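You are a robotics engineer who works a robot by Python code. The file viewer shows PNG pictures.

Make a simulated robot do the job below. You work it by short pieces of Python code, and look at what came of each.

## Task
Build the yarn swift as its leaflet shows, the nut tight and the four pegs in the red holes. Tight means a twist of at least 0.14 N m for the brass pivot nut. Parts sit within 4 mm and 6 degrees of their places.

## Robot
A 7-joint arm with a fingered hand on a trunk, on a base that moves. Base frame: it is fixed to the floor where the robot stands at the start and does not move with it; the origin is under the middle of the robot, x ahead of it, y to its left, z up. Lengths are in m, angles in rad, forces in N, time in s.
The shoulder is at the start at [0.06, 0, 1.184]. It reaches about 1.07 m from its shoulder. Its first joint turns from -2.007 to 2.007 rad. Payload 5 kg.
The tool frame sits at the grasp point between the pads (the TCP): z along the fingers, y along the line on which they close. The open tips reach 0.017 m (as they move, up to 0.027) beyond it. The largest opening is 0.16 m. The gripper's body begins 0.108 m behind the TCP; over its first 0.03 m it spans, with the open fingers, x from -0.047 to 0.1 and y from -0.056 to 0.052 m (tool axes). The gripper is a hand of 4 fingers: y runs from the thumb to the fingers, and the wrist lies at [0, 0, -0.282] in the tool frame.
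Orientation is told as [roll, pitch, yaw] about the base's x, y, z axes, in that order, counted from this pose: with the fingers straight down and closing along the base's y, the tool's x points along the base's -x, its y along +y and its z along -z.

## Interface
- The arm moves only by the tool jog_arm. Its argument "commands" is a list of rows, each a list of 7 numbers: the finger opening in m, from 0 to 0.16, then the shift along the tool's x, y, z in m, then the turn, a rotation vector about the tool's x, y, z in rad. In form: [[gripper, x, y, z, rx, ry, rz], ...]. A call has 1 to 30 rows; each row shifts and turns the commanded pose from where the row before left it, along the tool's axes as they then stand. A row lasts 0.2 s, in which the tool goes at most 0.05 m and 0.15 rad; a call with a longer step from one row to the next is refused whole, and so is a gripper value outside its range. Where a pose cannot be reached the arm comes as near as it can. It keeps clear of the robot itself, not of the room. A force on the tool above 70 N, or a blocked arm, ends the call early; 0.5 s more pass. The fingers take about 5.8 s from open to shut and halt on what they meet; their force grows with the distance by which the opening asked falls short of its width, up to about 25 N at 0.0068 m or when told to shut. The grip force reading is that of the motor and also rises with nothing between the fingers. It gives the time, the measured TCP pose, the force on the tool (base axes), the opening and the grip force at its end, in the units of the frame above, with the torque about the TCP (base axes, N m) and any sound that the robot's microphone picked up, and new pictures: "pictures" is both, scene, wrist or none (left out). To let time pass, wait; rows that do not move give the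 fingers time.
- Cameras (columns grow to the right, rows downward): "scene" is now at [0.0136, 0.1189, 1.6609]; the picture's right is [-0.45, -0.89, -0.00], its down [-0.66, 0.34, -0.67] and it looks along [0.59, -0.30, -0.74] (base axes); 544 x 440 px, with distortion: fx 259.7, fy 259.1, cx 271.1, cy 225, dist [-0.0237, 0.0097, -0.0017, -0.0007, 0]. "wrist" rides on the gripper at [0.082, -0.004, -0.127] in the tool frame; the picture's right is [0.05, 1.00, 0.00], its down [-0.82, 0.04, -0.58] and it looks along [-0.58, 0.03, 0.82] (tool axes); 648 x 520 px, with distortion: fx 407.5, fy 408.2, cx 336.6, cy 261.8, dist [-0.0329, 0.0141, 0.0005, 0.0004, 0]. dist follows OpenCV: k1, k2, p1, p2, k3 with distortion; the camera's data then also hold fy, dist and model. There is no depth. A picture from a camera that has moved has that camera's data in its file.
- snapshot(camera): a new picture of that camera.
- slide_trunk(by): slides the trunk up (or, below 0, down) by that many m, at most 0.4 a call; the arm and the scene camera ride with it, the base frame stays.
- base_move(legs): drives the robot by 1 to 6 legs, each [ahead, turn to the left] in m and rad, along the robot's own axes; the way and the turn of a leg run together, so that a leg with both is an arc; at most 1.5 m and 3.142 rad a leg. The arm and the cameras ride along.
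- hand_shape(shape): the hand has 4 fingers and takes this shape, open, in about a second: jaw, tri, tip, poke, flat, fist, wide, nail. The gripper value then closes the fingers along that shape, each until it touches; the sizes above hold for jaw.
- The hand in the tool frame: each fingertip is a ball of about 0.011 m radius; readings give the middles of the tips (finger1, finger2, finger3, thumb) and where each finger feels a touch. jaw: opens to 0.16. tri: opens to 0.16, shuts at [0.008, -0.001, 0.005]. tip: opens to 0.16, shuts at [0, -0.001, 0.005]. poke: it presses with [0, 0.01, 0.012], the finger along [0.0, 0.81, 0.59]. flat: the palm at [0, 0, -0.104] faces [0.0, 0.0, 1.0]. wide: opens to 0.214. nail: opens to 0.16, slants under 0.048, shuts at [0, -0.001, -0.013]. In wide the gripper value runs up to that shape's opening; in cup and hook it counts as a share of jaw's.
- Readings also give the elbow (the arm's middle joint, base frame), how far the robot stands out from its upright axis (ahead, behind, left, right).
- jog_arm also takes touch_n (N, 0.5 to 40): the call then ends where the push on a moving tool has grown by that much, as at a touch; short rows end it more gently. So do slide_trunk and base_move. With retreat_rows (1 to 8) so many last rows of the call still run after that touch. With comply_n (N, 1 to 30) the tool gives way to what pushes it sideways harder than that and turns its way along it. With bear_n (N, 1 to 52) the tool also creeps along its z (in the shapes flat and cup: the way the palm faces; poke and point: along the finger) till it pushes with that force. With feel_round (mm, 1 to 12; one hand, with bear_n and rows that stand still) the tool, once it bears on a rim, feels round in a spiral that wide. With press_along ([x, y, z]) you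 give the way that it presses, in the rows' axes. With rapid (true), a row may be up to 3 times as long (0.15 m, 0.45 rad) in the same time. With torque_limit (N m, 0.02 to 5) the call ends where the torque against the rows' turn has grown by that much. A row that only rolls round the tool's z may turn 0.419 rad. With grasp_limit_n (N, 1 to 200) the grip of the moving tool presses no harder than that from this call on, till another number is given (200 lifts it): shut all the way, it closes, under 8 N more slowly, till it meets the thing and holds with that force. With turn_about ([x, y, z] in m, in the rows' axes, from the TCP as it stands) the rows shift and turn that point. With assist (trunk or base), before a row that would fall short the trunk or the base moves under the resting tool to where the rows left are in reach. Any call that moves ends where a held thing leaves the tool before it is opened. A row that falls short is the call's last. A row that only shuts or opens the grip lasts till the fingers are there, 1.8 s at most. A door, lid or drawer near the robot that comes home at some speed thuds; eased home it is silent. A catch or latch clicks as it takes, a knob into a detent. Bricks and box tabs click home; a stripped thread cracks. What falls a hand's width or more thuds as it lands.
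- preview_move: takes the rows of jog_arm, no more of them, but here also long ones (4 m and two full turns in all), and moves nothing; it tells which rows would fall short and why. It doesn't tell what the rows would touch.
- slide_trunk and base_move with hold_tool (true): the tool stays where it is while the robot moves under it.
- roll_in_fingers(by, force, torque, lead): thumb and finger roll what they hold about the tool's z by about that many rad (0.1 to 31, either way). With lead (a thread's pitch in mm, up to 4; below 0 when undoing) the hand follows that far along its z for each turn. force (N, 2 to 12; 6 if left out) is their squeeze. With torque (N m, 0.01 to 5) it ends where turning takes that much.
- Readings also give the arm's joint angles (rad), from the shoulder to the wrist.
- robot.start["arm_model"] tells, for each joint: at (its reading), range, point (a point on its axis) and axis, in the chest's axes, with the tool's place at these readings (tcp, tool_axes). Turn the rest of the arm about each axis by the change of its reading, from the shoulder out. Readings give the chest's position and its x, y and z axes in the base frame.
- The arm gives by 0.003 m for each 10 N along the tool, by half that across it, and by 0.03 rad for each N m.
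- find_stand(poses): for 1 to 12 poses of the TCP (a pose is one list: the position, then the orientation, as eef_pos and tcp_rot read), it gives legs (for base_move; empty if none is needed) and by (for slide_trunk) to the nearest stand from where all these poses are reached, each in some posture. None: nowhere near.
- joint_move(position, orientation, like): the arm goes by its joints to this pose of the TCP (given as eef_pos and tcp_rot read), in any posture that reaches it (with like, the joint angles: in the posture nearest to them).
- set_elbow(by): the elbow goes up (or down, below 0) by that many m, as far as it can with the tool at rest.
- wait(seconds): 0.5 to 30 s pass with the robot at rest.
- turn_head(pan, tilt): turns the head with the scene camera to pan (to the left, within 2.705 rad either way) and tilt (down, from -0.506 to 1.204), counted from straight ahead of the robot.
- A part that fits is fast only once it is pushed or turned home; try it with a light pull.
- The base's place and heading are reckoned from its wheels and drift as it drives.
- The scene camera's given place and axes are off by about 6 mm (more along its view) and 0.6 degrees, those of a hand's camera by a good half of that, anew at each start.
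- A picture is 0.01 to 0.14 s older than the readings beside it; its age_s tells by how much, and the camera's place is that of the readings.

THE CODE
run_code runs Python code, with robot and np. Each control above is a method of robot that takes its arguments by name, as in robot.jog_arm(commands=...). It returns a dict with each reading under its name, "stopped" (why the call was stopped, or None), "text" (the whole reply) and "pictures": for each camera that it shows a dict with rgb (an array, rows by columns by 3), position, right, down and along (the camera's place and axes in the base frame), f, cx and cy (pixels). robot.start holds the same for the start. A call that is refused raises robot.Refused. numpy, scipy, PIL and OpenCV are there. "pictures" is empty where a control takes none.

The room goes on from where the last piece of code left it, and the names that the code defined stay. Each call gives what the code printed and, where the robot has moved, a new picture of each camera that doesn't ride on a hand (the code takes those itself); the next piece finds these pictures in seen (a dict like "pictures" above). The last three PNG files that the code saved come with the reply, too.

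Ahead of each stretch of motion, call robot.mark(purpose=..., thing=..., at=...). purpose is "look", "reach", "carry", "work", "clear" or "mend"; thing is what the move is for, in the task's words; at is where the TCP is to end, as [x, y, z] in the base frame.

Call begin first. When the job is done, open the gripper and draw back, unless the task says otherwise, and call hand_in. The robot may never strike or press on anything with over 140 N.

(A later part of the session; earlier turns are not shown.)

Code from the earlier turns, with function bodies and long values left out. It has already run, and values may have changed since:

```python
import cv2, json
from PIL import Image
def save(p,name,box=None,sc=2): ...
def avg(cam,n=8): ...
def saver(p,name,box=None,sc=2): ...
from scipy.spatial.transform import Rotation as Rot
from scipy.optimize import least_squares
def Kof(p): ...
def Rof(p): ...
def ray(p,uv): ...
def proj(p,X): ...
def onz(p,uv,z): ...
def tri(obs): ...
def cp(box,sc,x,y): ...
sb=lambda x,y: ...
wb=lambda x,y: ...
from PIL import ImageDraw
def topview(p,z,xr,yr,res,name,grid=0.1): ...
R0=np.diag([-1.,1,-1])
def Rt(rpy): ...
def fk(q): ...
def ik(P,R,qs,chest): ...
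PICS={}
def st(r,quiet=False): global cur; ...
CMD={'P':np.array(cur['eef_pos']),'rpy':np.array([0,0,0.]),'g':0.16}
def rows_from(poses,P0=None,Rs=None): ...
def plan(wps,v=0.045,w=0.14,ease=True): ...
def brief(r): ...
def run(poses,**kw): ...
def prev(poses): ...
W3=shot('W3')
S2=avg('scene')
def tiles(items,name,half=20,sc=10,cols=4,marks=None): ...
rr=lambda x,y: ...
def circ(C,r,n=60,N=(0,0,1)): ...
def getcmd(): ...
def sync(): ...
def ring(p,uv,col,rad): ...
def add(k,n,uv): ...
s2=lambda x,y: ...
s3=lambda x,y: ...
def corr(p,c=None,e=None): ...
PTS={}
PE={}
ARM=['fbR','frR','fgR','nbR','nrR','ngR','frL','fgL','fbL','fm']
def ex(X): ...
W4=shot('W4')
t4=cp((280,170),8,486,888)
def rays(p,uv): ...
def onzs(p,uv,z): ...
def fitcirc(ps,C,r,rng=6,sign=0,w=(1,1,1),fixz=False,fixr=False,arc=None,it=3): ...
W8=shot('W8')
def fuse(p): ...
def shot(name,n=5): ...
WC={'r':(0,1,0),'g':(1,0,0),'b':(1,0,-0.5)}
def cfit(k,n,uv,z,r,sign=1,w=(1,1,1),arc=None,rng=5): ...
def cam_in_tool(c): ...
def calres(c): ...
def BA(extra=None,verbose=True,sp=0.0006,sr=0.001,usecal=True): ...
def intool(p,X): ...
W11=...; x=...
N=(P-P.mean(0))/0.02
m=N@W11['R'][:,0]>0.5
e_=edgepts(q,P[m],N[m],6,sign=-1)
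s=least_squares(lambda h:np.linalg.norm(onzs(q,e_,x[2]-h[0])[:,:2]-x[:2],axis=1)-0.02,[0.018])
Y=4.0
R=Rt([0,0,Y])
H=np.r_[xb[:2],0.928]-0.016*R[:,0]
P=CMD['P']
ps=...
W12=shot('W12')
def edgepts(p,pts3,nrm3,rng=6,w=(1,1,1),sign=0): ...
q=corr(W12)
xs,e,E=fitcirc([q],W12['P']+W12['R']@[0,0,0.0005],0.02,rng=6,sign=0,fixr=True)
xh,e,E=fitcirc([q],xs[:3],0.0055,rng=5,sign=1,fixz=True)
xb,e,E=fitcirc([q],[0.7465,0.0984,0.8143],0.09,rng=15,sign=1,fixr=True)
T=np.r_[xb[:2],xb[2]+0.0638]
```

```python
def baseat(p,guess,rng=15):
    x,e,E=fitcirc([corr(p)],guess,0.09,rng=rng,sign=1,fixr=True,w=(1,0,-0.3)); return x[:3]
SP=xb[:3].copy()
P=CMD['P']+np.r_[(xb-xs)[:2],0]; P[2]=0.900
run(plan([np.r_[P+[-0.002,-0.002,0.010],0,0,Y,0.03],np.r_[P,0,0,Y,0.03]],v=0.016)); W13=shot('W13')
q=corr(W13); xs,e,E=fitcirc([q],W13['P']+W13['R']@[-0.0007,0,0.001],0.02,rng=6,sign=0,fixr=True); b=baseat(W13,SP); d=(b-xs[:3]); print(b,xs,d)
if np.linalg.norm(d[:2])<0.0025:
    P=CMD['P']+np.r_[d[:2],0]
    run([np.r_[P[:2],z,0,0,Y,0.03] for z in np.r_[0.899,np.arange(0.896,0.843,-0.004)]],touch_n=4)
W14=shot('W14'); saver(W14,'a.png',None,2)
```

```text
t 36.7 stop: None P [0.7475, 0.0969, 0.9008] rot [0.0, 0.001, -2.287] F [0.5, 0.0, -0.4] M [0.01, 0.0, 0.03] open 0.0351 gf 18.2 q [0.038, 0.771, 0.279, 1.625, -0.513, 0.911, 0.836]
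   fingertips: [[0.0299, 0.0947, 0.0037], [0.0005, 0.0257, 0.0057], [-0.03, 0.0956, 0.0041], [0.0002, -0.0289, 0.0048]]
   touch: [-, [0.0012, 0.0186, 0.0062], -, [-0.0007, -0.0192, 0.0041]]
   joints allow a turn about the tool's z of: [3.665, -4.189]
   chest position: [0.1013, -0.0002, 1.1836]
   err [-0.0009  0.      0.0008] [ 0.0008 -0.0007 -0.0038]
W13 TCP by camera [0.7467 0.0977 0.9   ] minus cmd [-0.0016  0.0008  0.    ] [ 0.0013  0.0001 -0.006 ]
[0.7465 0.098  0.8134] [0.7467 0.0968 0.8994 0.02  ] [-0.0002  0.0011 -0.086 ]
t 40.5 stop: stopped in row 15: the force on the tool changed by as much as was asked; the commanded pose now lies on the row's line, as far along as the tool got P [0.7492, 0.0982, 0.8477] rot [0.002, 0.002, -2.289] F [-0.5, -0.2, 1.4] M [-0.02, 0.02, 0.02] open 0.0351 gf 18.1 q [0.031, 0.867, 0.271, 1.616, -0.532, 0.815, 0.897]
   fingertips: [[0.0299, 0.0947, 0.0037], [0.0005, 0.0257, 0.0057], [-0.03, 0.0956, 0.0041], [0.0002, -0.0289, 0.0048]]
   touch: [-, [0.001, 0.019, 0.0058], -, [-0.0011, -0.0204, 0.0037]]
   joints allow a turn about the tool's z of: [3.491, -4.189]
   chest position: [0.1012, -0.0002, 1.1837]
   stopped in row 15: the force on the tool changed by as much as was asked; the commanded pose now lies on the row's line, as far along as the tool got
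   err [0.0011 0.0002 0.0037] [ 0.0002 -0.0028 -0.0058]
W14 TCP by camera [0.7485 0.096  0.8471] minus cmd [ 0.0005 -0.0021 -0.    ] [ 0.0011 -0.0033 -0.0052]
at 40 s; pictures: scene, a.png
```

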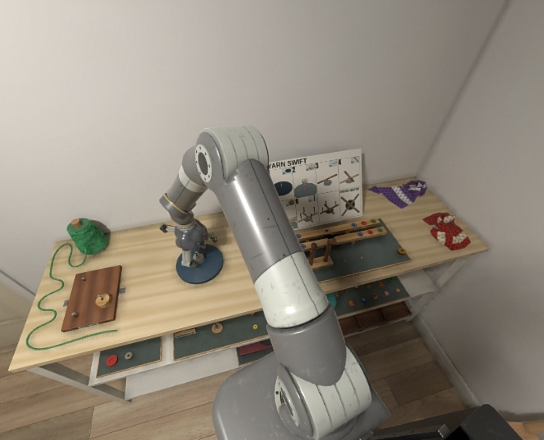

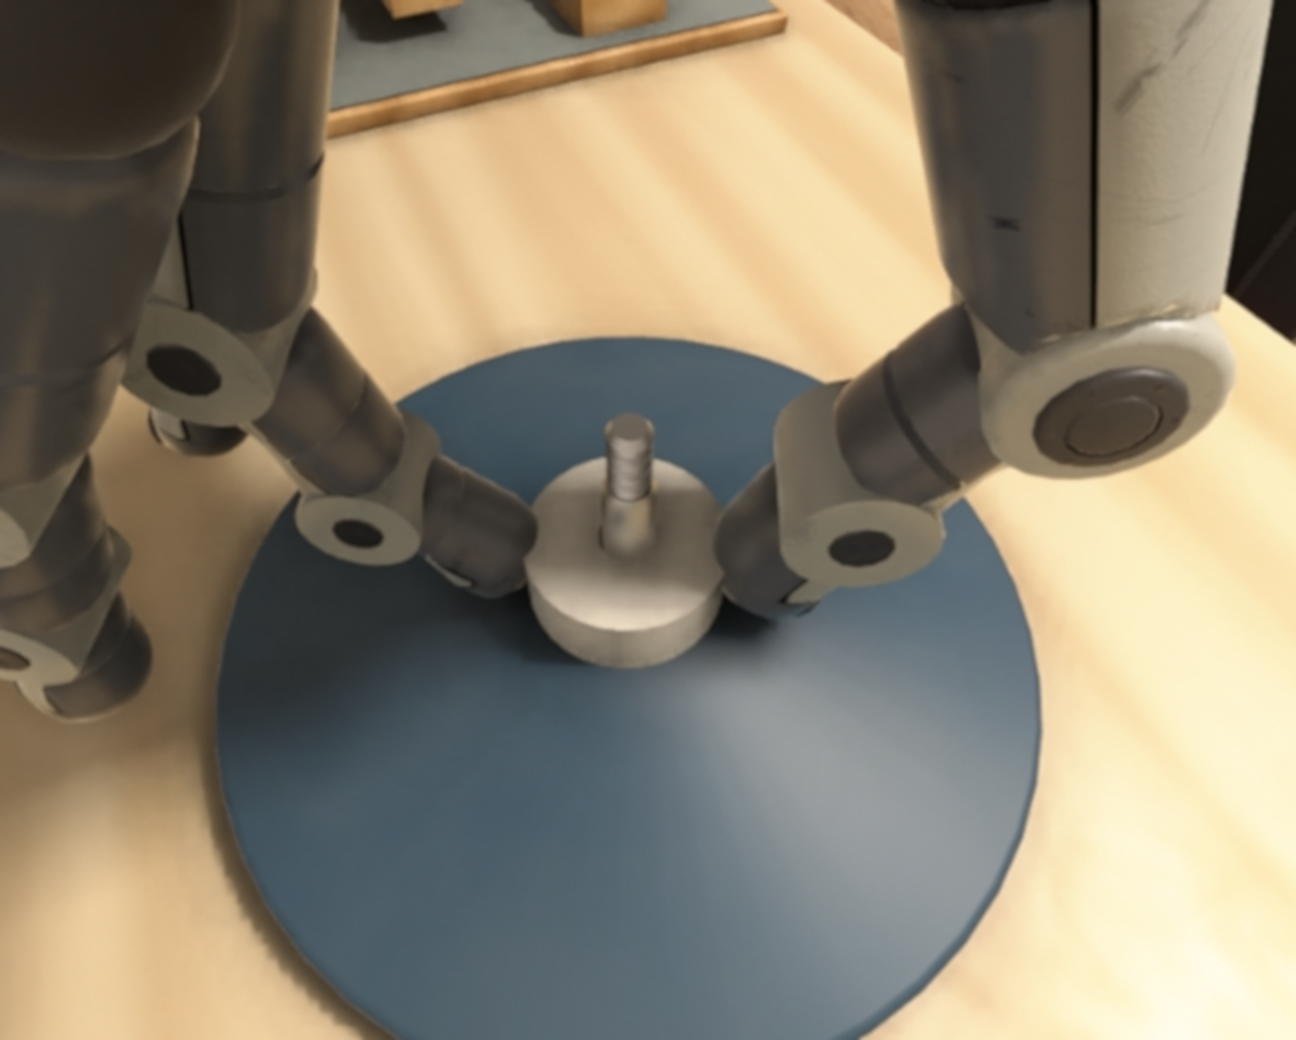

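```python
for n,us in (('W11',((447,892),(783,909),(1120,921))),):
    for k,u in zip(('ngR','nrR','nbR'),us): cfit(k,n,rr(*u),0.838,0.0125,1,WC[k[1]])
for k,u in zip(('ngL','nrL','nbL'),((427,147),(402,103),(379,64))): cfit(k,'W12',rr(*u),0.838,0.0125,1,WC[k[1]],rng=3)
add('nbL','S2',s2(384,372)); add('nrL','S2',s2(288,393))
ARM+=['ngL','nrL','nbL']
def ex2(X): return np.r_[ex(X),(X['sp'][2]-0.8263)/0.0007,(np.linalg.norm(X['ngR']-X['nbR'])-0.09)/0.0002]
BA(ex2,ARM+['sp','nut'])
def cq(n): return corr(PICS[n],None,PE.get(n))
U=PTS['ngL']-PTS['ngR']; U[2]=0; U/=np.linalg.norm(U); Nn=np.array([U[1],-U[0],0]); C1=(PTS['ngL']+PTS['ngR']+PTS['nrL']+PTS['nrR'])/4; print('U',U,np.arctan2(U[1],U[0]),'C1',C1)
loc=lambda X:np.array([(X-C1)@U,(X-C1)@Nn,X[2]])
for k in ARM: print(k,loc(PTS[k]))
for u in ((295,773),(232,1004),(1200,812)): print('edge',loc(onz(cq('W11'),rr(*u),0.838)))
for u,v in (((1078,854),(1214,803)),((1126,856),(1280,805))): X,e=tri([(cq('W9'),rr(*u)),(cq('W11'),rr(*v))]); print('stub',loc(X),e)
for nm,a,b in (('BL',(399,358),(135,263)),('BR',(879,448),(921,97))): X,e=tri([(cq('W2'),rr(*a)),(cq('S2'),s2(*b))]); print(nm,loc(X),e)
topview(cq('W2'),0.838,(0.45,0.75),(-0.68,-0.15),0.0004,'a.png',0.05); save(S2,'b.png',(255,140,375,245),9); save(W12,'c.png',(300,395,500,520),7)
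```

```text
ngR W11 [ 0.5386 -0.6174  0.838   0.0124] 2e-05 90
nrR W11 [ 0.5487 -0.5732  0.838   0.0124] 2e-05 90
nbR W11 [ 0.5588 -0.5291  0.838   0.0124] 2e-05 86
ngL W12 [ 0.6357 -0.1991  0.838   0.0121] 8e-05 90
nrL W12 [ 0.6256 -0.2432  0.838   0.0121] 8e-05 90
nbL W12 [ 0.6154 -0.2872  0.838   0.0122] 0.00027 90
w [-0.     -0.002  -0.0049  0.0022  0.0038 -0.003 ] [0.0005 0.0007 0.0009 0.0017 0.0016 0.0016] calres [-0.5763  0.2964 -0.0944] cam in tool [ 0.0863 -0.0045 -0.13  ]
s [ 0.0017 -0.0015  0.011   0.0001  0.0073  0.0022] [0.0037 0.0038 0.0022 0.0038 0.0033 0.002 ]
{'S1': 0.09, 'S2': 0.12, 'W1': 0.1, 'W11': 0.02, 'W12': 0.03, 'W2': 0.1, 'W3': 0.1, 'W4': 0.14, 'W9': 0.09}
fbR [ 0.6114 -0.5392  0.8386] [0.001  0.0007 0.0009]
frR [ 0.6012 -0.5831  0.8386] [0.001  0.0008 0.0009]
fgR [ 0.5914 -0.6269  0.8386] [0.001  0.0008 0.0009]
nbR [ 0.5594 -0.529   0.8386] [0.0006 0.0006 0.0008]
nrR [ 0.5492 -0.5728  0.8387] [0.0006 0.0006 0.0008]
ngR [ 0.5391 -0.6167  0.8386] [0.0006 0.0006 0.0008]
frL [ 0.6783 -0.2515  0.8386] [0.0011 0.0008 0.0009]
ngL [ 0.6357 -0.1972  0.8386] [0.0008 0.0009 0.0009]
fgL [ 0.6882 -0.2078  0.8386] [0.0012 0.001  0.0009]
fbL [ 0.6681 -0.2955  0.8386] [0.0012 0.0009 0.0009]
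fm [ 0.6393 -0.4169  0.8386] [0.001  0.0007 0.0009]
sp [ 0.4784 -0.5819  0.8263] [0.0006 0.0006 0.0007]
nut [ 0.4222 -0.63    0.8268] [0.0015 0.0011 0.0022]
nrL [ 0.6254 -0.2413  0.8386] [0.0009 0.0011 0.0009]
nbL [ 0.6154 -0.2848  0.8387] [0.0009 0.0012 0.0009]
U [0.2244 0.9745 0.    ] 1.3445075191204183 C1 [ 0.5874 -0.407   0.8386]
fbR [-0.1234  0.0531  0.8386]
frR [-0.1686  0.053   0.8386]
fgR [-0.2134  0.0533  0.8386]
nbR [-0.1251  0.0001  0.8386]
nrR [-0.1701  0.0001  0.8387]
ngR [-0.2152  0.      0.8386]
frL [0.1719 0.0537 0.8386]
fgL [0.2167 0.0536 0.8386]
fbL [0.1268 0.0536 0.8386]
fm [0.002  0.0529 0.8386]
ngL [0.2153 0.     0.8386]
nrL [ 0.17   -0.0001  0.8386]
nbL [ 0.1254 -0.0001  0.8387]
edge [-0.2401 -0.015   0.838 ]
edge [-0.2403  0.0144  0.838 ]
edge [-0.1087 -0.0149  0.838 ]
stub [-0.0942 -0.0214  0.8213] [0.0, 0.0]
stub [-0.0838 -0.0212  0.8221] [0.0001, 0.0001]
BL [0.2085 0.1107 0.8106] [0.0006, 0.0006]
BR [-0.2099  0.1244  0.8025] [0.0006, 0.0006]
at 40 s; pictures: a.png, b.png, c.png
```

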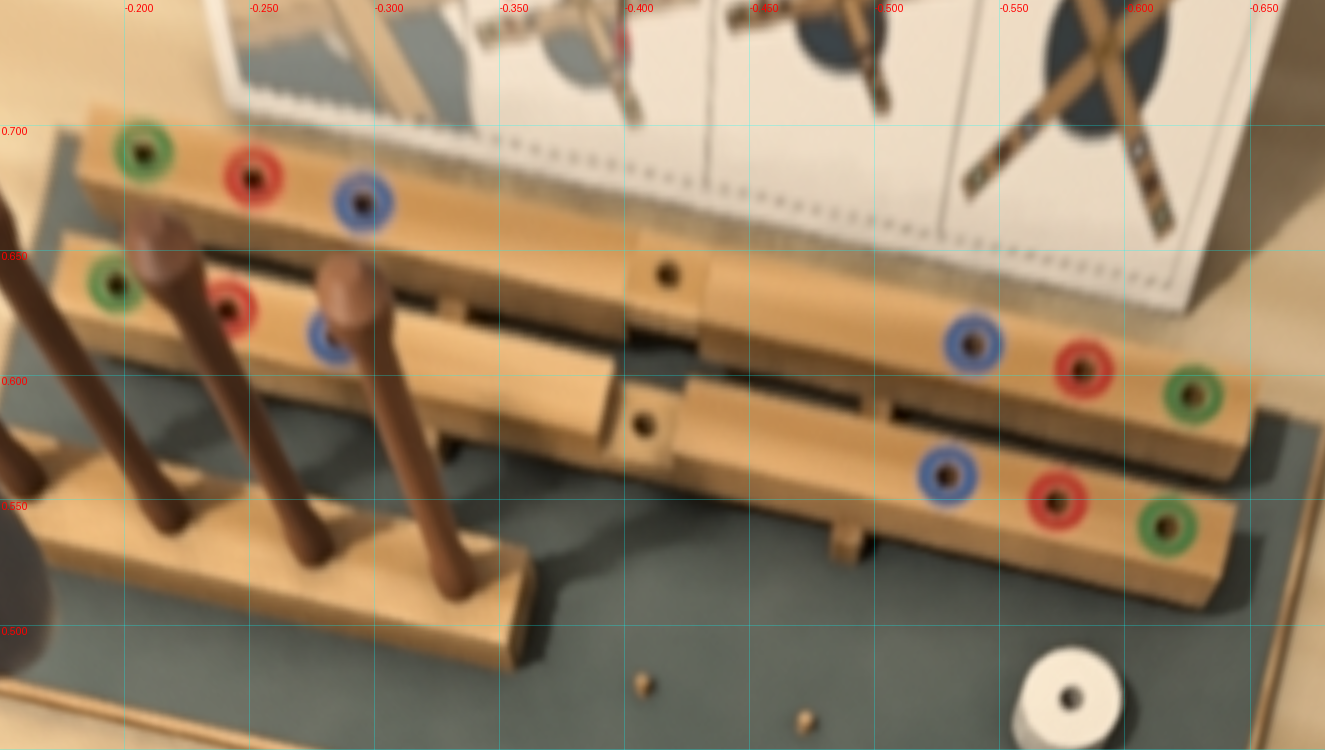

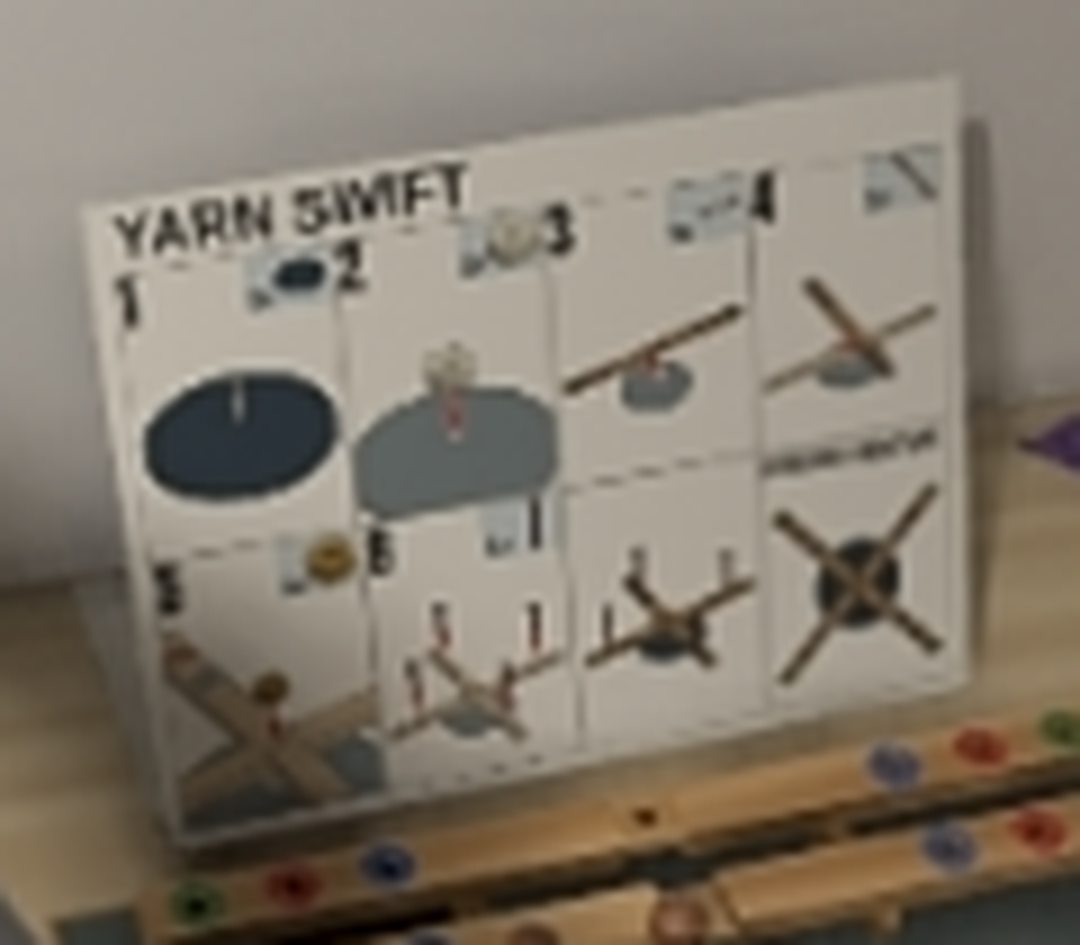

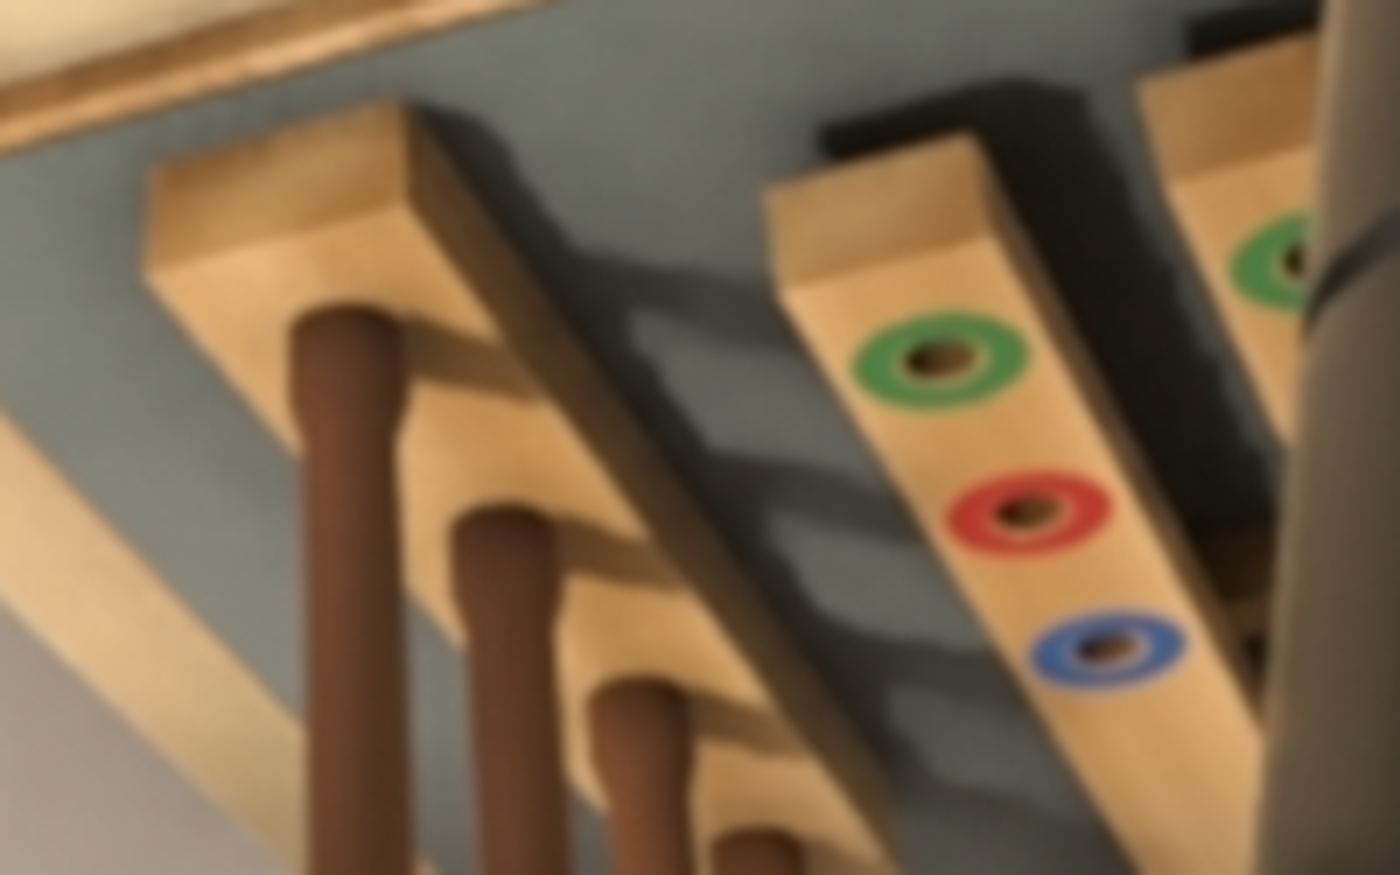

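```python
SP=np.mean([baseat(p,SP) for p in (W12,W13,W14)],0); print('spindle',SP)
P=CMD['P'].copy(); robot.mark(purpose='clear',thing='white spacer',at=[float(P[0]),float(P[1]),0.915])
run([np.r_[P,CMD['rpy'],0.054]]+[np.r_[P+[0,0,z],0,0,4.0+z,g] for z,g in ((0.008,0.058),(0.03,0.063),(0.055,0.068),(0.068,0.072))])
st(robot.hand_shape(shape='jaw'),True); brief(cur); CMD['g']=0.16; print(getcmd(),CMD)
YA=np.arctan2(U[1],U[0])+np.pi
L=lambda u,n,z:np.r_[(C1+u*U+n*Nn)[:2],z]
sync()
robot.mark(purpose='reach',thing='lower arm',at=[float(a) for a in L(-0.06,-0.008,0.838)])
ps=plan([np.r_[L(0.30,0.025,1.0),0,0,4.25,0.12],np.r_[L(0.02,0,0.995),0,0,YA-0.02,0.07],np.r_[L(-0.055,-0.004,0.94),0,0,YA,0.05],np.r_[L(-0.06,-0.0045,0.875),0,0,YA,0.04]],v=0.04); prev(ps)
run(ps); W15=shot('W15'); saver(W15,'a.png',None,2)
```

```text
spindle [0.7472 0.0974 0.8139]
t 43.2 stop: None P [0.7489, 0.0977, 0.915] rot [-0.002, -0.004, -2.215] F [0.0, -0.8, -0.1] M [0.01, -0.02, 0.0] open 0.0717 gf 0.1 q [0.054, 0.754, 0.304, 1.62, -0.539, 0.953, 0.763]
   fingertips: [[0.03, 0.1221, -0.0128], [-0.0009, 0.0457, 0.0059], [-0.0304, 0.1254, -0.0154], [-0.0001, -0.0481, 0.0039]]
   joints allow a turn about the tool's z of: [3.84, -4.014]
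   chest position: [0.1013, -0.0002, 1.1838]
   err [ 0.0009 -0.0004 -0.0001] [-0.002   0.004   0.0002]
t 44.1 stop: None P [0.7489, 0.0977, 0.915] rot [-0.002, -0.004, -2.215] F [0.5, 0.4, -0.5] M [0.0, 0.0, 0.0] open 0.1595 gf 0.0 q [0.054, 0.754, 0.304, 1.618, -0.539, 0.953, 0.763]
   fingertips: [[0.0299, 0.0904, 0.0059], [-0.0007, 0.0899, 0.007], [-0.0302, 0.0909, 0.0061], [0.0002, -0.0875, 0.0065]]
   chest position: [0.1013, -0.0002, 1.1838]
(array([0.7482, 0.0983, 0.9151]), array([0.    , 0.    , 4.0678])) {'P': array([0.748 , 0.0981, 0.9151]), 'rpy': array([0.   , 0.   , 4.068]), 'g': 0.16}
20 every row is in reach
fingertips at the last pose, as now bent (base frame): [[0.665, -0.456, 0.869], [0.657, -0.485, 0.868], [0.652, -0.514, 0.869], [0.484, -0.445, 0.869]]
t 48.6 stop: None P [0.5688, -0.4648, 0.8754] rot [-0.004, -0.002, -1.794] F [-0.7, 0.6, -0.6] M [-0.01, 0.01, -0.02] open 0.0406 gf 0.0 q [1.042, 0.864, 0.276, 1.525, -0.543, 0.929, -0.672]
   fingertips: [[0.0303, 0.0305, 0.006], [-0.0001, 0.0309, 0.0057], [-0.03, 0.0315, 0.0066], [0.0006, -0.0305, 0.0041]]
   joints allow a turn about the tool's z of: [5.236, -2.618]
   chest position: [0.1028, -0.0001, 1.1843]
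   err [-0.0007 -0.0004  0.0004] [-0.0011  0.0043  0.0031]
W15 TCP by camera [ 0.5676 -0.4666  0.8763] minus cmd [-0.0019 -0.0022  0.0013] [0.0001 0.0037 0.0035]
at 49 s; pictures: scene, a.png
```

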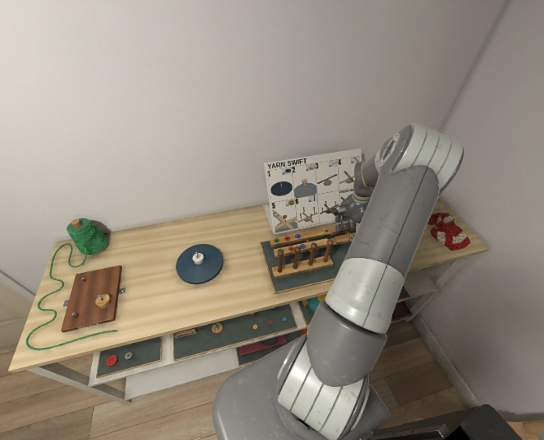

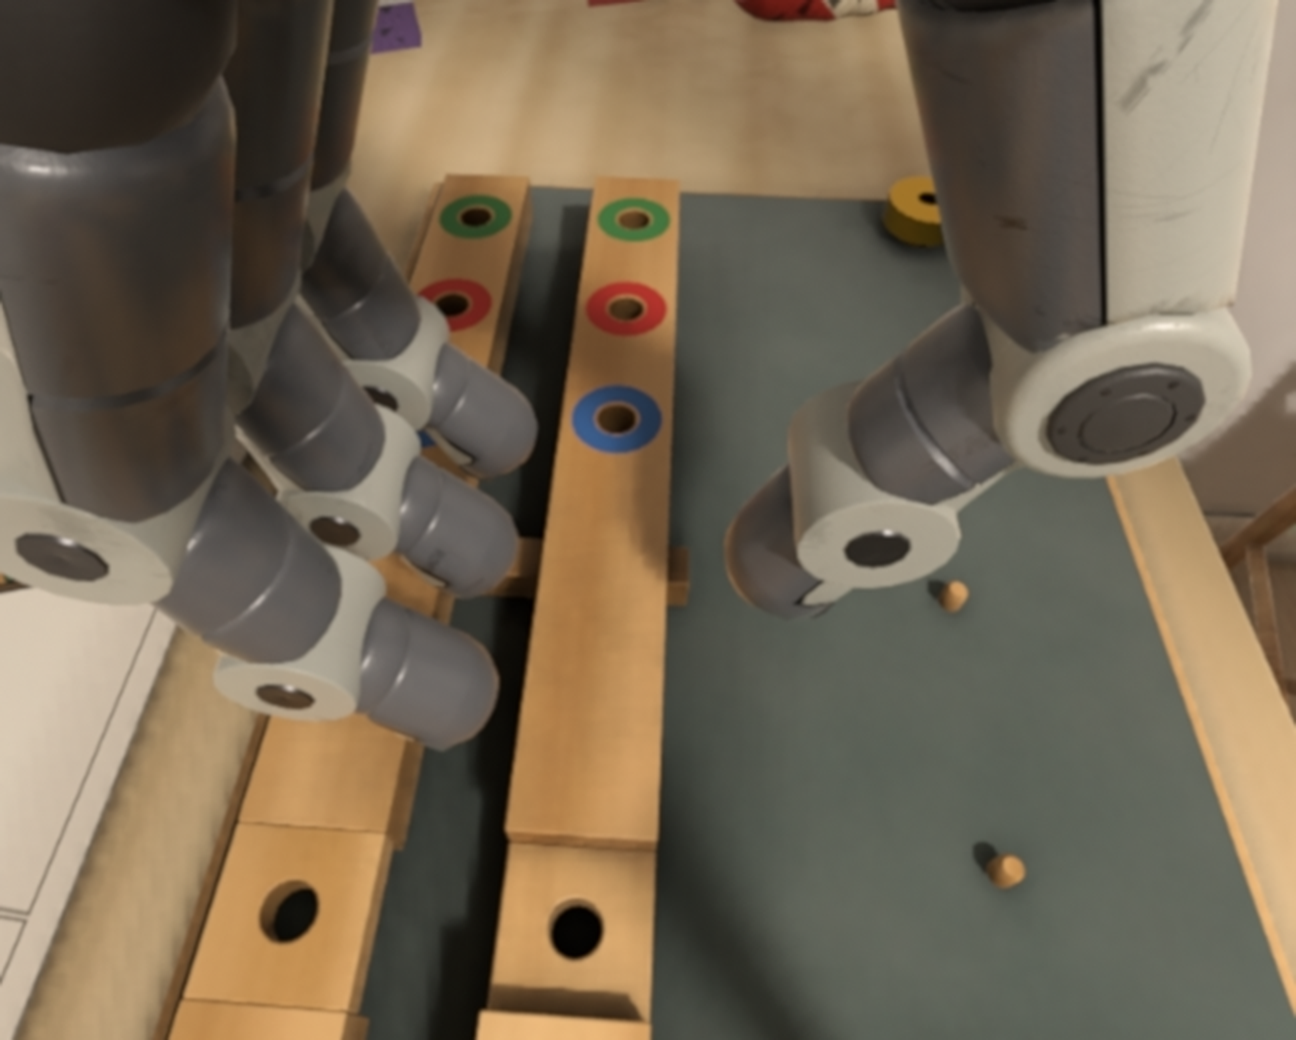

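```python
for k,u in (('ngR',(634,219)),('nrR',(626,308)),('nbR',(617,418)),('fgR',(476,217))): print(loc(cfit(k,'W15',rr(*u),0.8386,0.0125,1,WC[k[1]])[:3]))
xf=cfit('fm','W15',rr(290,911),0.8386,0.0053,0); print(loc(xf[:3])); xn=cfit(None,'W15',rr(576,929),0.8306,0.0053,0); print(loc(xn[:3]),loc(W15['P']))
for u in ((507,834),(658,841),(477,1011),(651,1024),(240,824),(184,1000)): print(loc(onz(corr(W15),rr(*u),0.8386)))
off=loc(xn[:3]); off[2]=0
if np.abs(off).max()<0.003:
    ps=[np.r_[L(-0.06,n+off[1]/2,z),r_,0,YA,g] for n,z,r_,g in ((-0.0045,0.867,0.012,0.04),(-0.0045,0.856,0.03,0.04),(-0.0045,0.849,0.04,0.04),(-0.007,0.845,0.04,0.04),(-0.0095,0.842,0.04,0.04),(-0.0125,0.839,0.04,0.04))]
    run(ps); W16=shot('W16'); saver(W16,'a.png',None,2)
```

```text
ngR W15 [ 0.5392 -0.6167  0.8386  0.0122] 5e-05 90
[-0.2151  0.0001  0.8386]
nrR W15 [ 0.5494 -0.5727  0.8386  0.0123] 4e-05 90
[-0.17    0.0002  0.8386]
nbR W15 [ 0.5595 -0.5288  0.8386  0.0123] 3e-05 90
[-0.125   0.0002  0.8386]
fgR W15 [ 0.592  -0.6272  0.8386  0.0122] 4e-05 90
[-0.2135  0.0539  0.8386]
fm W15 [ 0.6405 -0.417   0.8386  0.0054] 3e-05 90
[0.0022 0.0541 0.8386]
None W15 [ 0.5876 -0.4058  0.8306  0.0049] 0.00016 90
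[0.0012 0.     0.8306] [-0.0615 -0.0055  0.8759]
[-0.0144  0.0148  0.8386]
[-0.0149 -0.015   0.8386]
[0.0161 0.016  0.8386]
[ 0.0162 -0.0149  0.8386]
[-0.0127  0.0683  0.8386]
[0.0179 0.0685 0.8386]
t 50.2 stop: None P [0.5634, -0.4642, 0.8397] rot [0.039, -0.003, -1.795] F [1.0, 0.4, 2.1] M [-0.04, -0.04, 0.02] open 0.0403 gf 0.1 q [1.061, 0.904, 0.274, 1.571, -0.515, 0.787, -0.634]
   fingertips: [[0.0297, 0.031, 0.0067], [-0.0001, 0.0303, 0.0059], [-0.03, 0.0315, 0.0066], [0.0003, -0.0331, 0.0042]]
   touch: [[0.0307, 0.0202, 0.0057], -, [-0.0282, 0.0302, 0.0197], -]
   joints allow a turn about the tool's z of: [4.887, -2.618]
   chest position: [0.1028, 0.0001, 1.1843]
   err [ 0.0017 -0.0015  0.0007] [-0.0027  0.0016  0.0021]
W16 TCP by camera [ 0.5628 -0.4642  0.8385] minus cmd [ 0.0011 -0.0015 -0.0005] [-0.004   0.0017  0.0046]
at 50 s; pictures: scene, a.png
```

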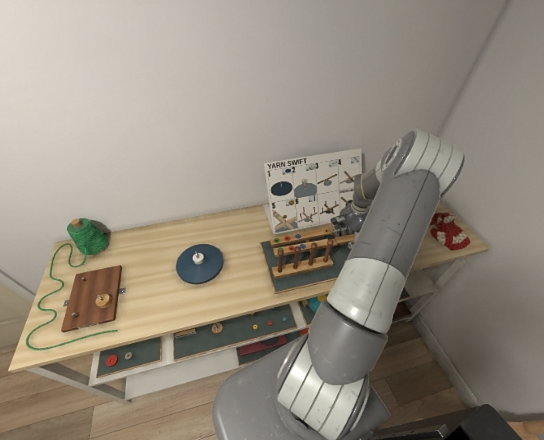

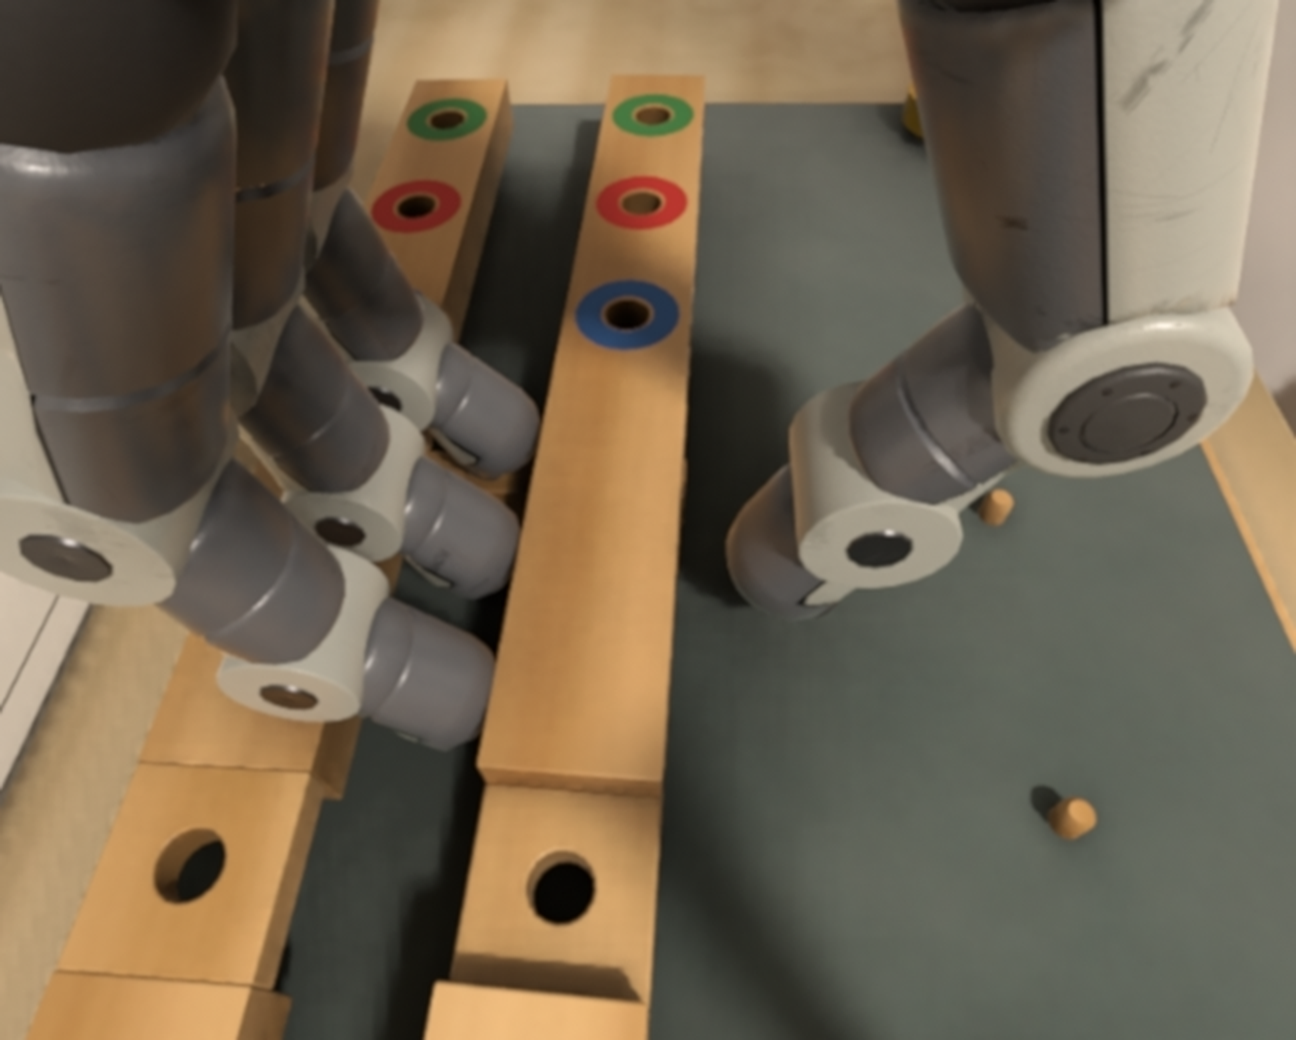

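```python
run([np.r_[CMD['P'],CMD['rpy'],0.018]]); W17=shot('W17'); saver(W17,'a.png',None,2)
def fitbar(p,T0,R0_,holez,sides=(-1,),show=None,rng=8):
    """pose of an arm (origin: middle of its top, x along it, z up) from rings, edges and the middle hole"""
    q=corr(p); x=np.zeros(6)
    pose=lambda x:(T0+x[:3],Rot.from_rotvec(x[3:]).as_matrix()@R0_)
    circs=[((s*d,0,0),0.01235,1,WC[c]) for s in sides for d,c in ((0.125,'b'),(0.17,'r'),(0.215,'g'))]+[((0,0,holez),0.0053,0,(1,1,1))]
    for k in range(4):
        T,R=pose(x); g=max(2.5,rng/2**k); E=[];EL=[]
        for c,r,sg,w in circs:
            P=circ(c,r,40); E.append(edgepts(q,T+P@R.T,((P-c)/r)@R.T,g,w,sg))
        for s in (-1,1):
            xs=np.r_[np.linspace(-0.235,-0.11,25),np.linspace(-0.045,-0.018,12)]; P=np.c_[xs,0*xs+s*0.015,0*xs]; EL.append(edgepts(q,T+P@R.T,np.tile(R[:,1]*s,(len(xs),1)),g,(1,0,0),-1))
        def f(x):
            T,R=pose(x); o=R.T@(q['position']-T); res=[]
            def hit(e,z): d=rays(q,e)@R; t=(z-o[2])/d[:,2]; return o+d*t[:,None],t
            for (c,r,_,_),e in zip(circs,E):
                if len(e): h,t=hit(e,c[2]); res.append((np.linalg.norm(h-c,axis=1)-r)*408/t)
            for s,e in zip((-1,1),EL):
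                if len(e): h,t=hit(e,0); res.append((h[:,1]-s*0.015)*408/t)
            return np.concatenate(res+[x[3:]/0.05])
        so=least_squares(f,x,loss='cauchy',f_scale=0.4,x_scale=0.001); x=so.x
    T,R=pose(x); print('bar',T,'rpy',Rot.from_matrix(R).as_euler('xyz'),'in tool',intool(p,T),'res',round(float(np.median(np.abs(so.fun))),2))
    if show:
        I=Image.fromarray(p['rgb']).resize((1296,1040),Image.BICUBIC); d=ImageDraw.Draw(I); xs=np.linspace(-0.24,0.03,50)
        for u in proj(q,T+np.concatenate([circ(c,r,24) for c,r,_,_ in circs]+[np.c_[xs,0*xs+s*0.015,0*xs] for s in (-1,1)])@R.T): a=(u+.5)*2; d.ellipse([a[0]-1,a[1]-1,a[0]+1,a[1]+1],fill=(0,255,255))
        I.rotate(180).save(show)
    return T,R
Rz=lambda a:Rot.from_euler('z',a).as_matrix()
fitbar(W15,C1,Rz(YA-np.pi),-0.008)
T17,R17=fitbar(W17,np.r_[(W17['P']+W17['R']@[0.06,-0.001,0])[:2],0.8386],Rz(YA-np.pi),-0.008,show='a.png',rng=12)
```

```text
t 51.3 stop: None P [0.5629, -0.4644, 0.8392] rot [0.037, -0.003, -1.794] F [-0.6, 0.0, 0.8] M [0.0, -0.05, -0.07] open 0.0287 gf 25.2 q [1.061, 0.904, 0.274, 1.569, -0.515, 0.789, -0.634]
   mean force: [0.68, -0.12, 1.55]
   fingertips: [[0.0299, 0.0255, 0.0059], [0.0001, 0.0237, 0.0063], [-0.0292, 0.0235, 0.0053], [-0.0002, -0.0239, 0.0021]]
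   touch: [[0.0317, 0.0177, 0.0061], [0.0, 0.0159, 0.0052], [-0.0306, 0.0147, 0.0064], [-0.0005, -0.0137, 0.0029]]
   joints allow a turn about the tool's z of: [4.887, -2.618]
   chest position: [0.1028, -0.0, 1.1843]
   err [ 0.0012 -0.0017  0.0002] [-0.0023  0.0036  0.0031]
W17 TCP by camera [ 0.5627 -0.464   0.8384] minus cmd [ 0.001  -0.0013 -0.0006] [-0.0021  0.0017  0.0009]
bar [ 0.5878 -0.4064  0.84  ] rpy [ 0.0006 -0.0045  1.3439] in tool [0.0622 0.0061 0.0357] res 0.23
bar [ 0.5805 -0.4048  0.84  ] rpy [ 0.0018 -0.0038  1.3007] in tool [ 0.0618  0.0041 -0.0013] res 0.22
at 51 s; pictures: scene, a.png
```

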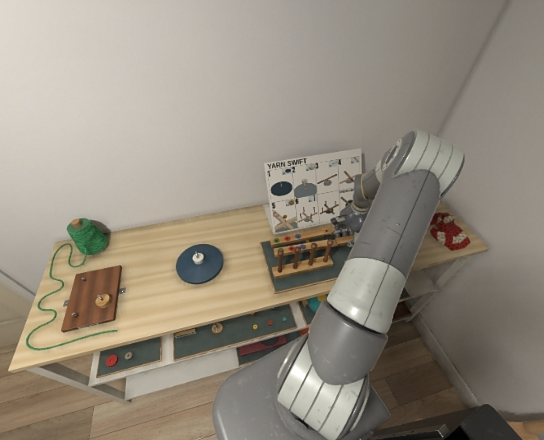

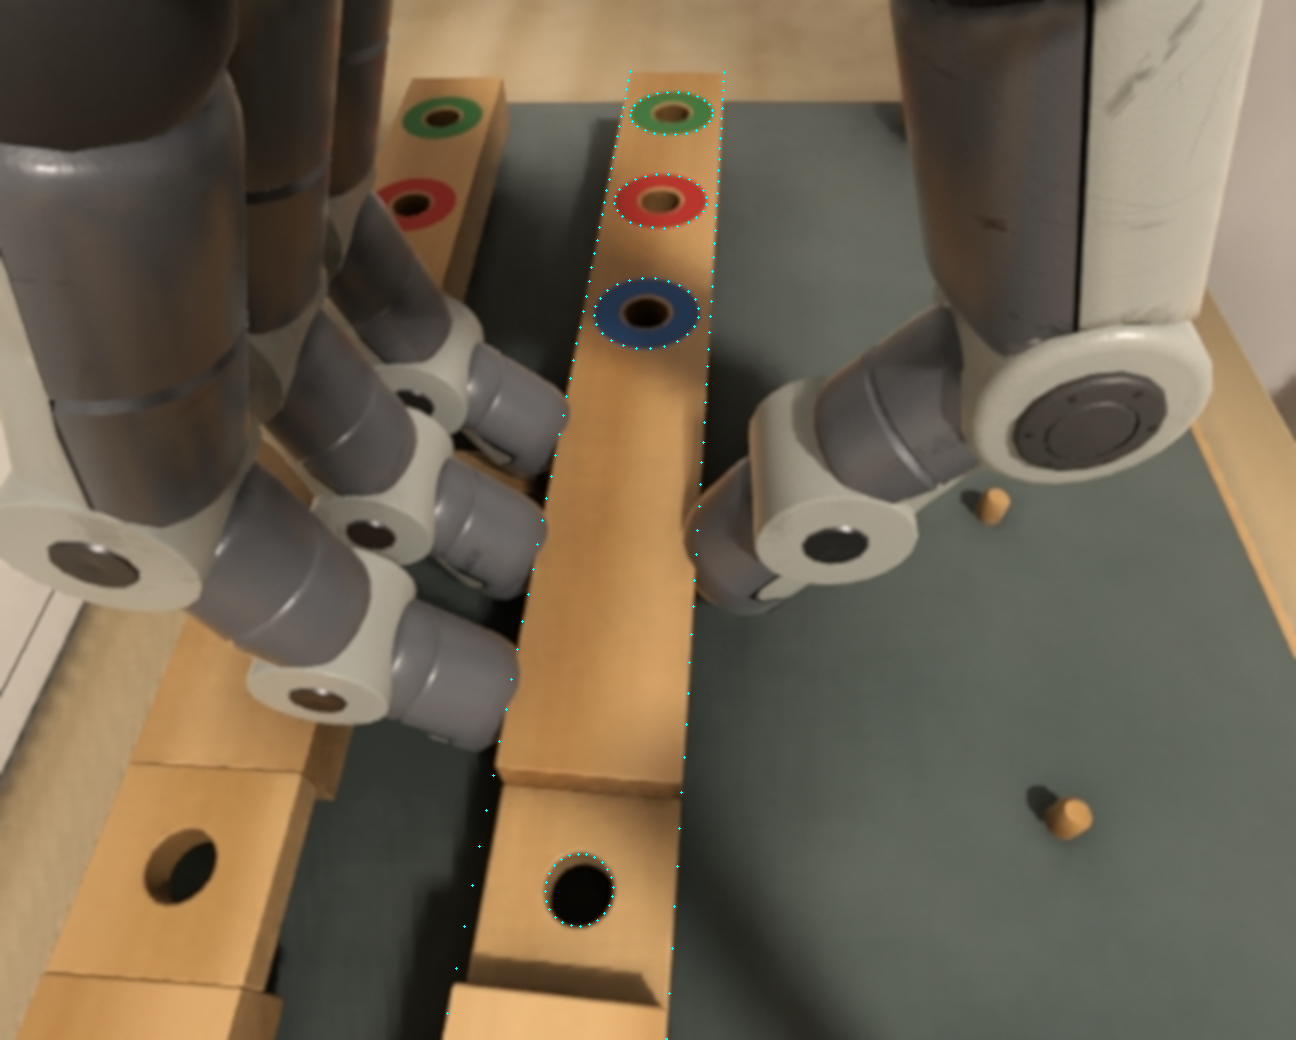

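```python
def hold(p,T,R): return intool(p,T),p['R'].T@R
def tcpfor(T,Rb,h):
    R=Rb@h[1].T; e=Rot.from_matrix(R@R0).as_euler('xyz'); e[2]%=2*np.pi; return np.r_[T-R@h[0],e]
h=hold(W17,T17,R17); YB=1.32
goal=tcpfor(np.r_[SP[:2],0.864],Rz(YB),h)
robot.mark(purpose='carry',thing='lower arm',at=[float(a) for a in goal[:3]])
P=CMD['P'].copy()
run([np.r_[P+[0,0,z],CMD['rpy'],0.018] for z in (0.003,0.01,0.022,0.036,0.045)]); W18=shot('W18')
T,R=fitbar(W18,W18['P']+W18['R']@h[0],W18['R']@h[1],-0.008,show='a.png',rng=14); h=hold(W18,T,R)
tilt=np.arccos(R[2,2]); print('tilt',tilt)
if tilt<0.05:
    g=tcpfor(np.r_[SP[:2],0.912],Rz(YB),h); print(g)
    ps=plan([np.r_[L(-0.03,0.015,0.955),g[3],g[4]/2,YA+0.02,0.018],np.r_[L(0.12,0.035,0.975),g[3:],0.018],np.r_[L(0.36,0.04,0.965),g[3:],0.018],np.r_[g,0.018]],v=0.035); prev(ps)
    run(ps); W19=shot('W19'); T,R=fitbar(W19,W19['P']+W19['R']@h[0],W19['R']@h[1],-0.008,show='a.png',rng=14); h=hold(W19,T,R); print(baseat(W19,SP))
```

```text
t 52.7 stop: None P [0.5621, -0.463, 0.8821] rot [0.04, -0.001, -1.792] F [0.5, -0.2, -2.5] M [-0.12, 0.05, 0.03] open 0.0286 gf 25.0 q [1.077, 0.822, 0.29, 1.592, -0.506, 0.855, -0.674]
   fingertips: [[0.0299, 0.0255, 0.0059], [0.0001, 0.0237, 0.0063], [-0.0299, 0.0231, 0.0065], [-0.0003, -0.0244, 0.0035]]
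   touch: [[0.0307, 0.0176, 0.0069], [-0.0005, 0.0153, 0.0057], [-0.0296, 0.0143, 0.0055], [0.0003, -0.0129, 0.004]]
   joints allow a turn about the tool's z of: [5.061, -2.618]
   chest position: [0.1029, -0.0, 1.1842]
   err [ 0.0004 -0.0003 -0.0019] [-0.001   0.0002  0.0051]
W18 TCP by camera [ 0.5611 -0.4635  0.8822] minus cmd [-0.0007 -0.0008 -0.0018] [-0.0004  0.0019  0.003 ]
bar [ 0.5787 -0.4035  0.8828] rpy [0.0105 0.0036 1.3073] in tool [ 0.062   0.0036 -0.0006] res 0.24
tilt 0.011083796935923321
[0.7308 0.0375 0.9111 0.0498 0.0023 4.5029]
19 every row is in reach
fingertips at the last pose, as now bent (base frame): [[0.762, 0.062, 0.906], [0.755, 0.032, 0.906], [0.748, 0.003, 0.906], [0.708, 0.042, 0.907]]
t 56.9 stop: None P [0.732, 0.038, 0.9113] rot [0.048, 0.003, -1.779] F [-0.2, 0.3, -1.0] M [-0.12, 0.07, -0.02] open 0.0286 gf 25.1 q [0.195, 0.698, 0.351, 1.758, -0.578, 0.817, 0.346]
   fingertips: [[0.0299, 0.0255, 0.0059], [0.0001, 0.0237, 0.0063], [-0.0299, 0.0231, 0.0065], [-0.0003, -0.0244, 0.0035]]
   touch: [[0.0311, 0.0174, 0.006], [-0.0002, 0.016, 0.0063], [-0.0299, 0.0141, 0.005], [-0.0006, -0.0139, 0.004]]
   joints allow a turn about the tool's z of: [4.363, -3.665]
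   chest position: [0.1029, 0.0001, 1.1845]
   err [0.0012 0.0005 0.0002] [0.0011 0.0016 0.0013]
W19 TCP by camera [0.731  0.0378 0.9107] minus cmd [ 0.0002  0.0004 -0.0004] [-0.0002  0.0035 -0.0007]
bar [0.7478 0.0978 0.9117] rpy [-0.0002  0.002   1.3206] in tool [ 0.0619  0.0036 -0.0004] res 0.25
[0.7491 0.0982 0.8182]
at 57 s; pictures: scene, a.png
```

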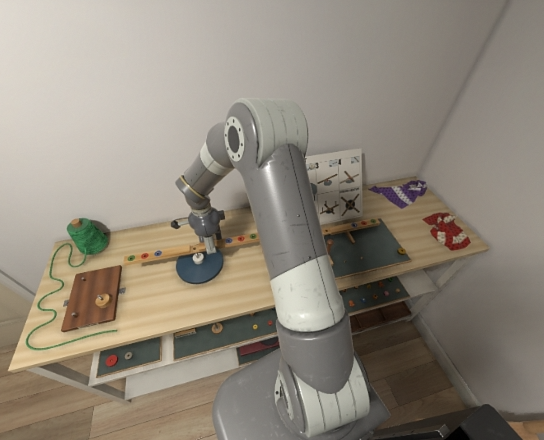

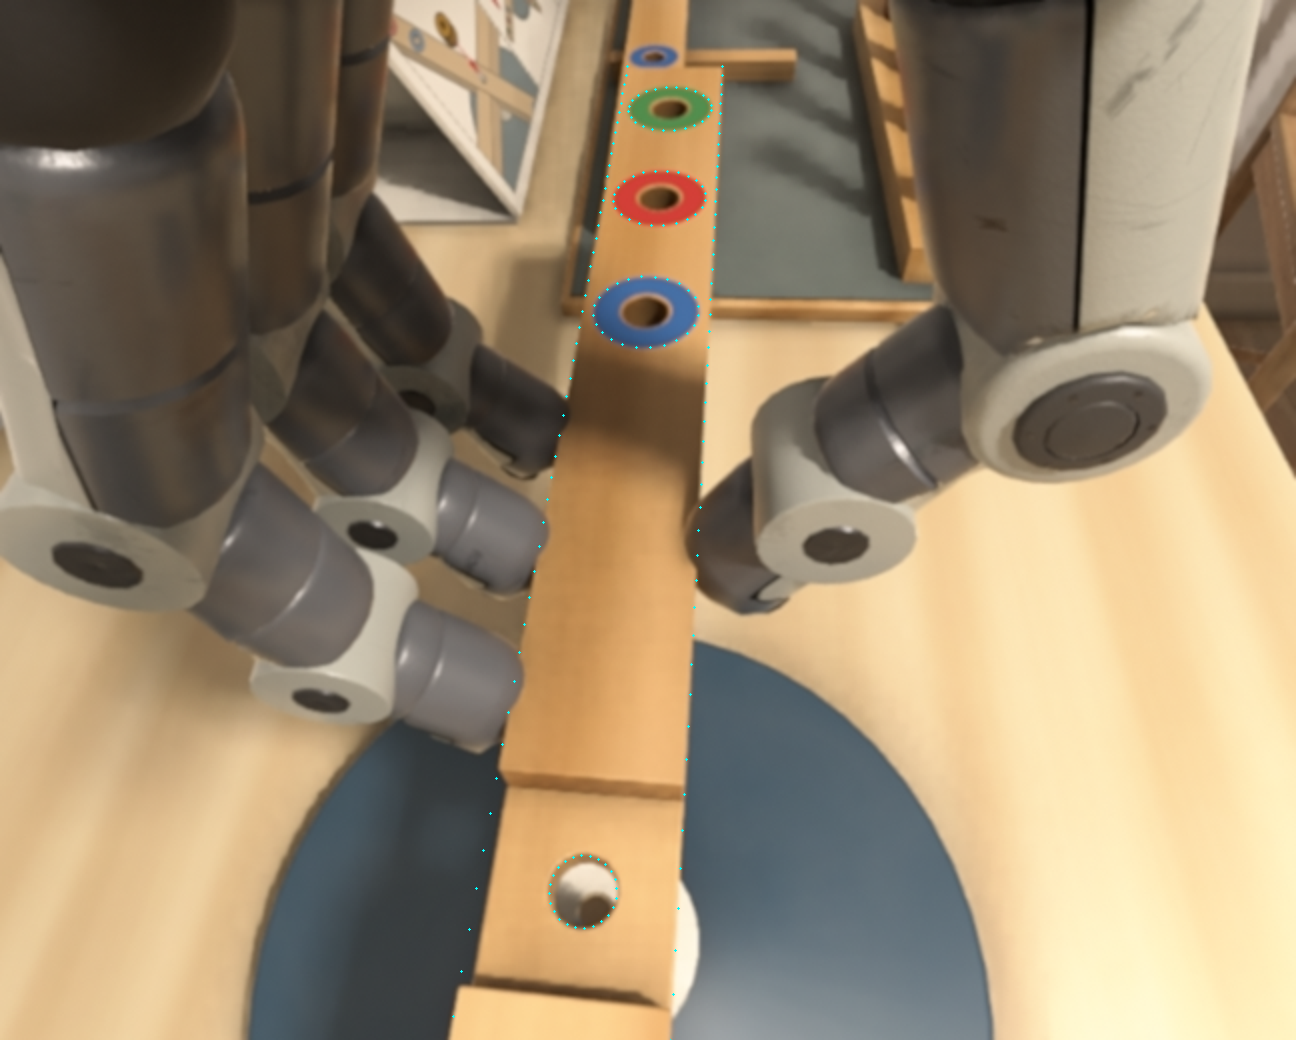

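```python
q=corr(W19)
xt,e,E=fitcirc([q],onz(q,rr(595,908),0.8785),0.003,rng=4,sign=1,fixz=True); print(xt,e)
xh,e,E=fitcirc([q],T-[0,0,0.009],0.0053,rng=3,sign=1,fixz=True); print(xh,e,T)
tiles([(q,proj(q,xh[:3])[0],np.r_[proj(q,circ(xt[:3],xt[3],16)),proj(q,circ(T-[0,0,0.008],0.0053,24))])],'a.png',30,12)
```

```text
[0.7476 0.0965 0.8785 0.0028] 0.0001690513457524136
[0.7477 0.0974 0.9027 0.0056] 8.484465102692089e-05 [0.7478 0.0978 0.9117]
at 57 s; pictures: a.png
```

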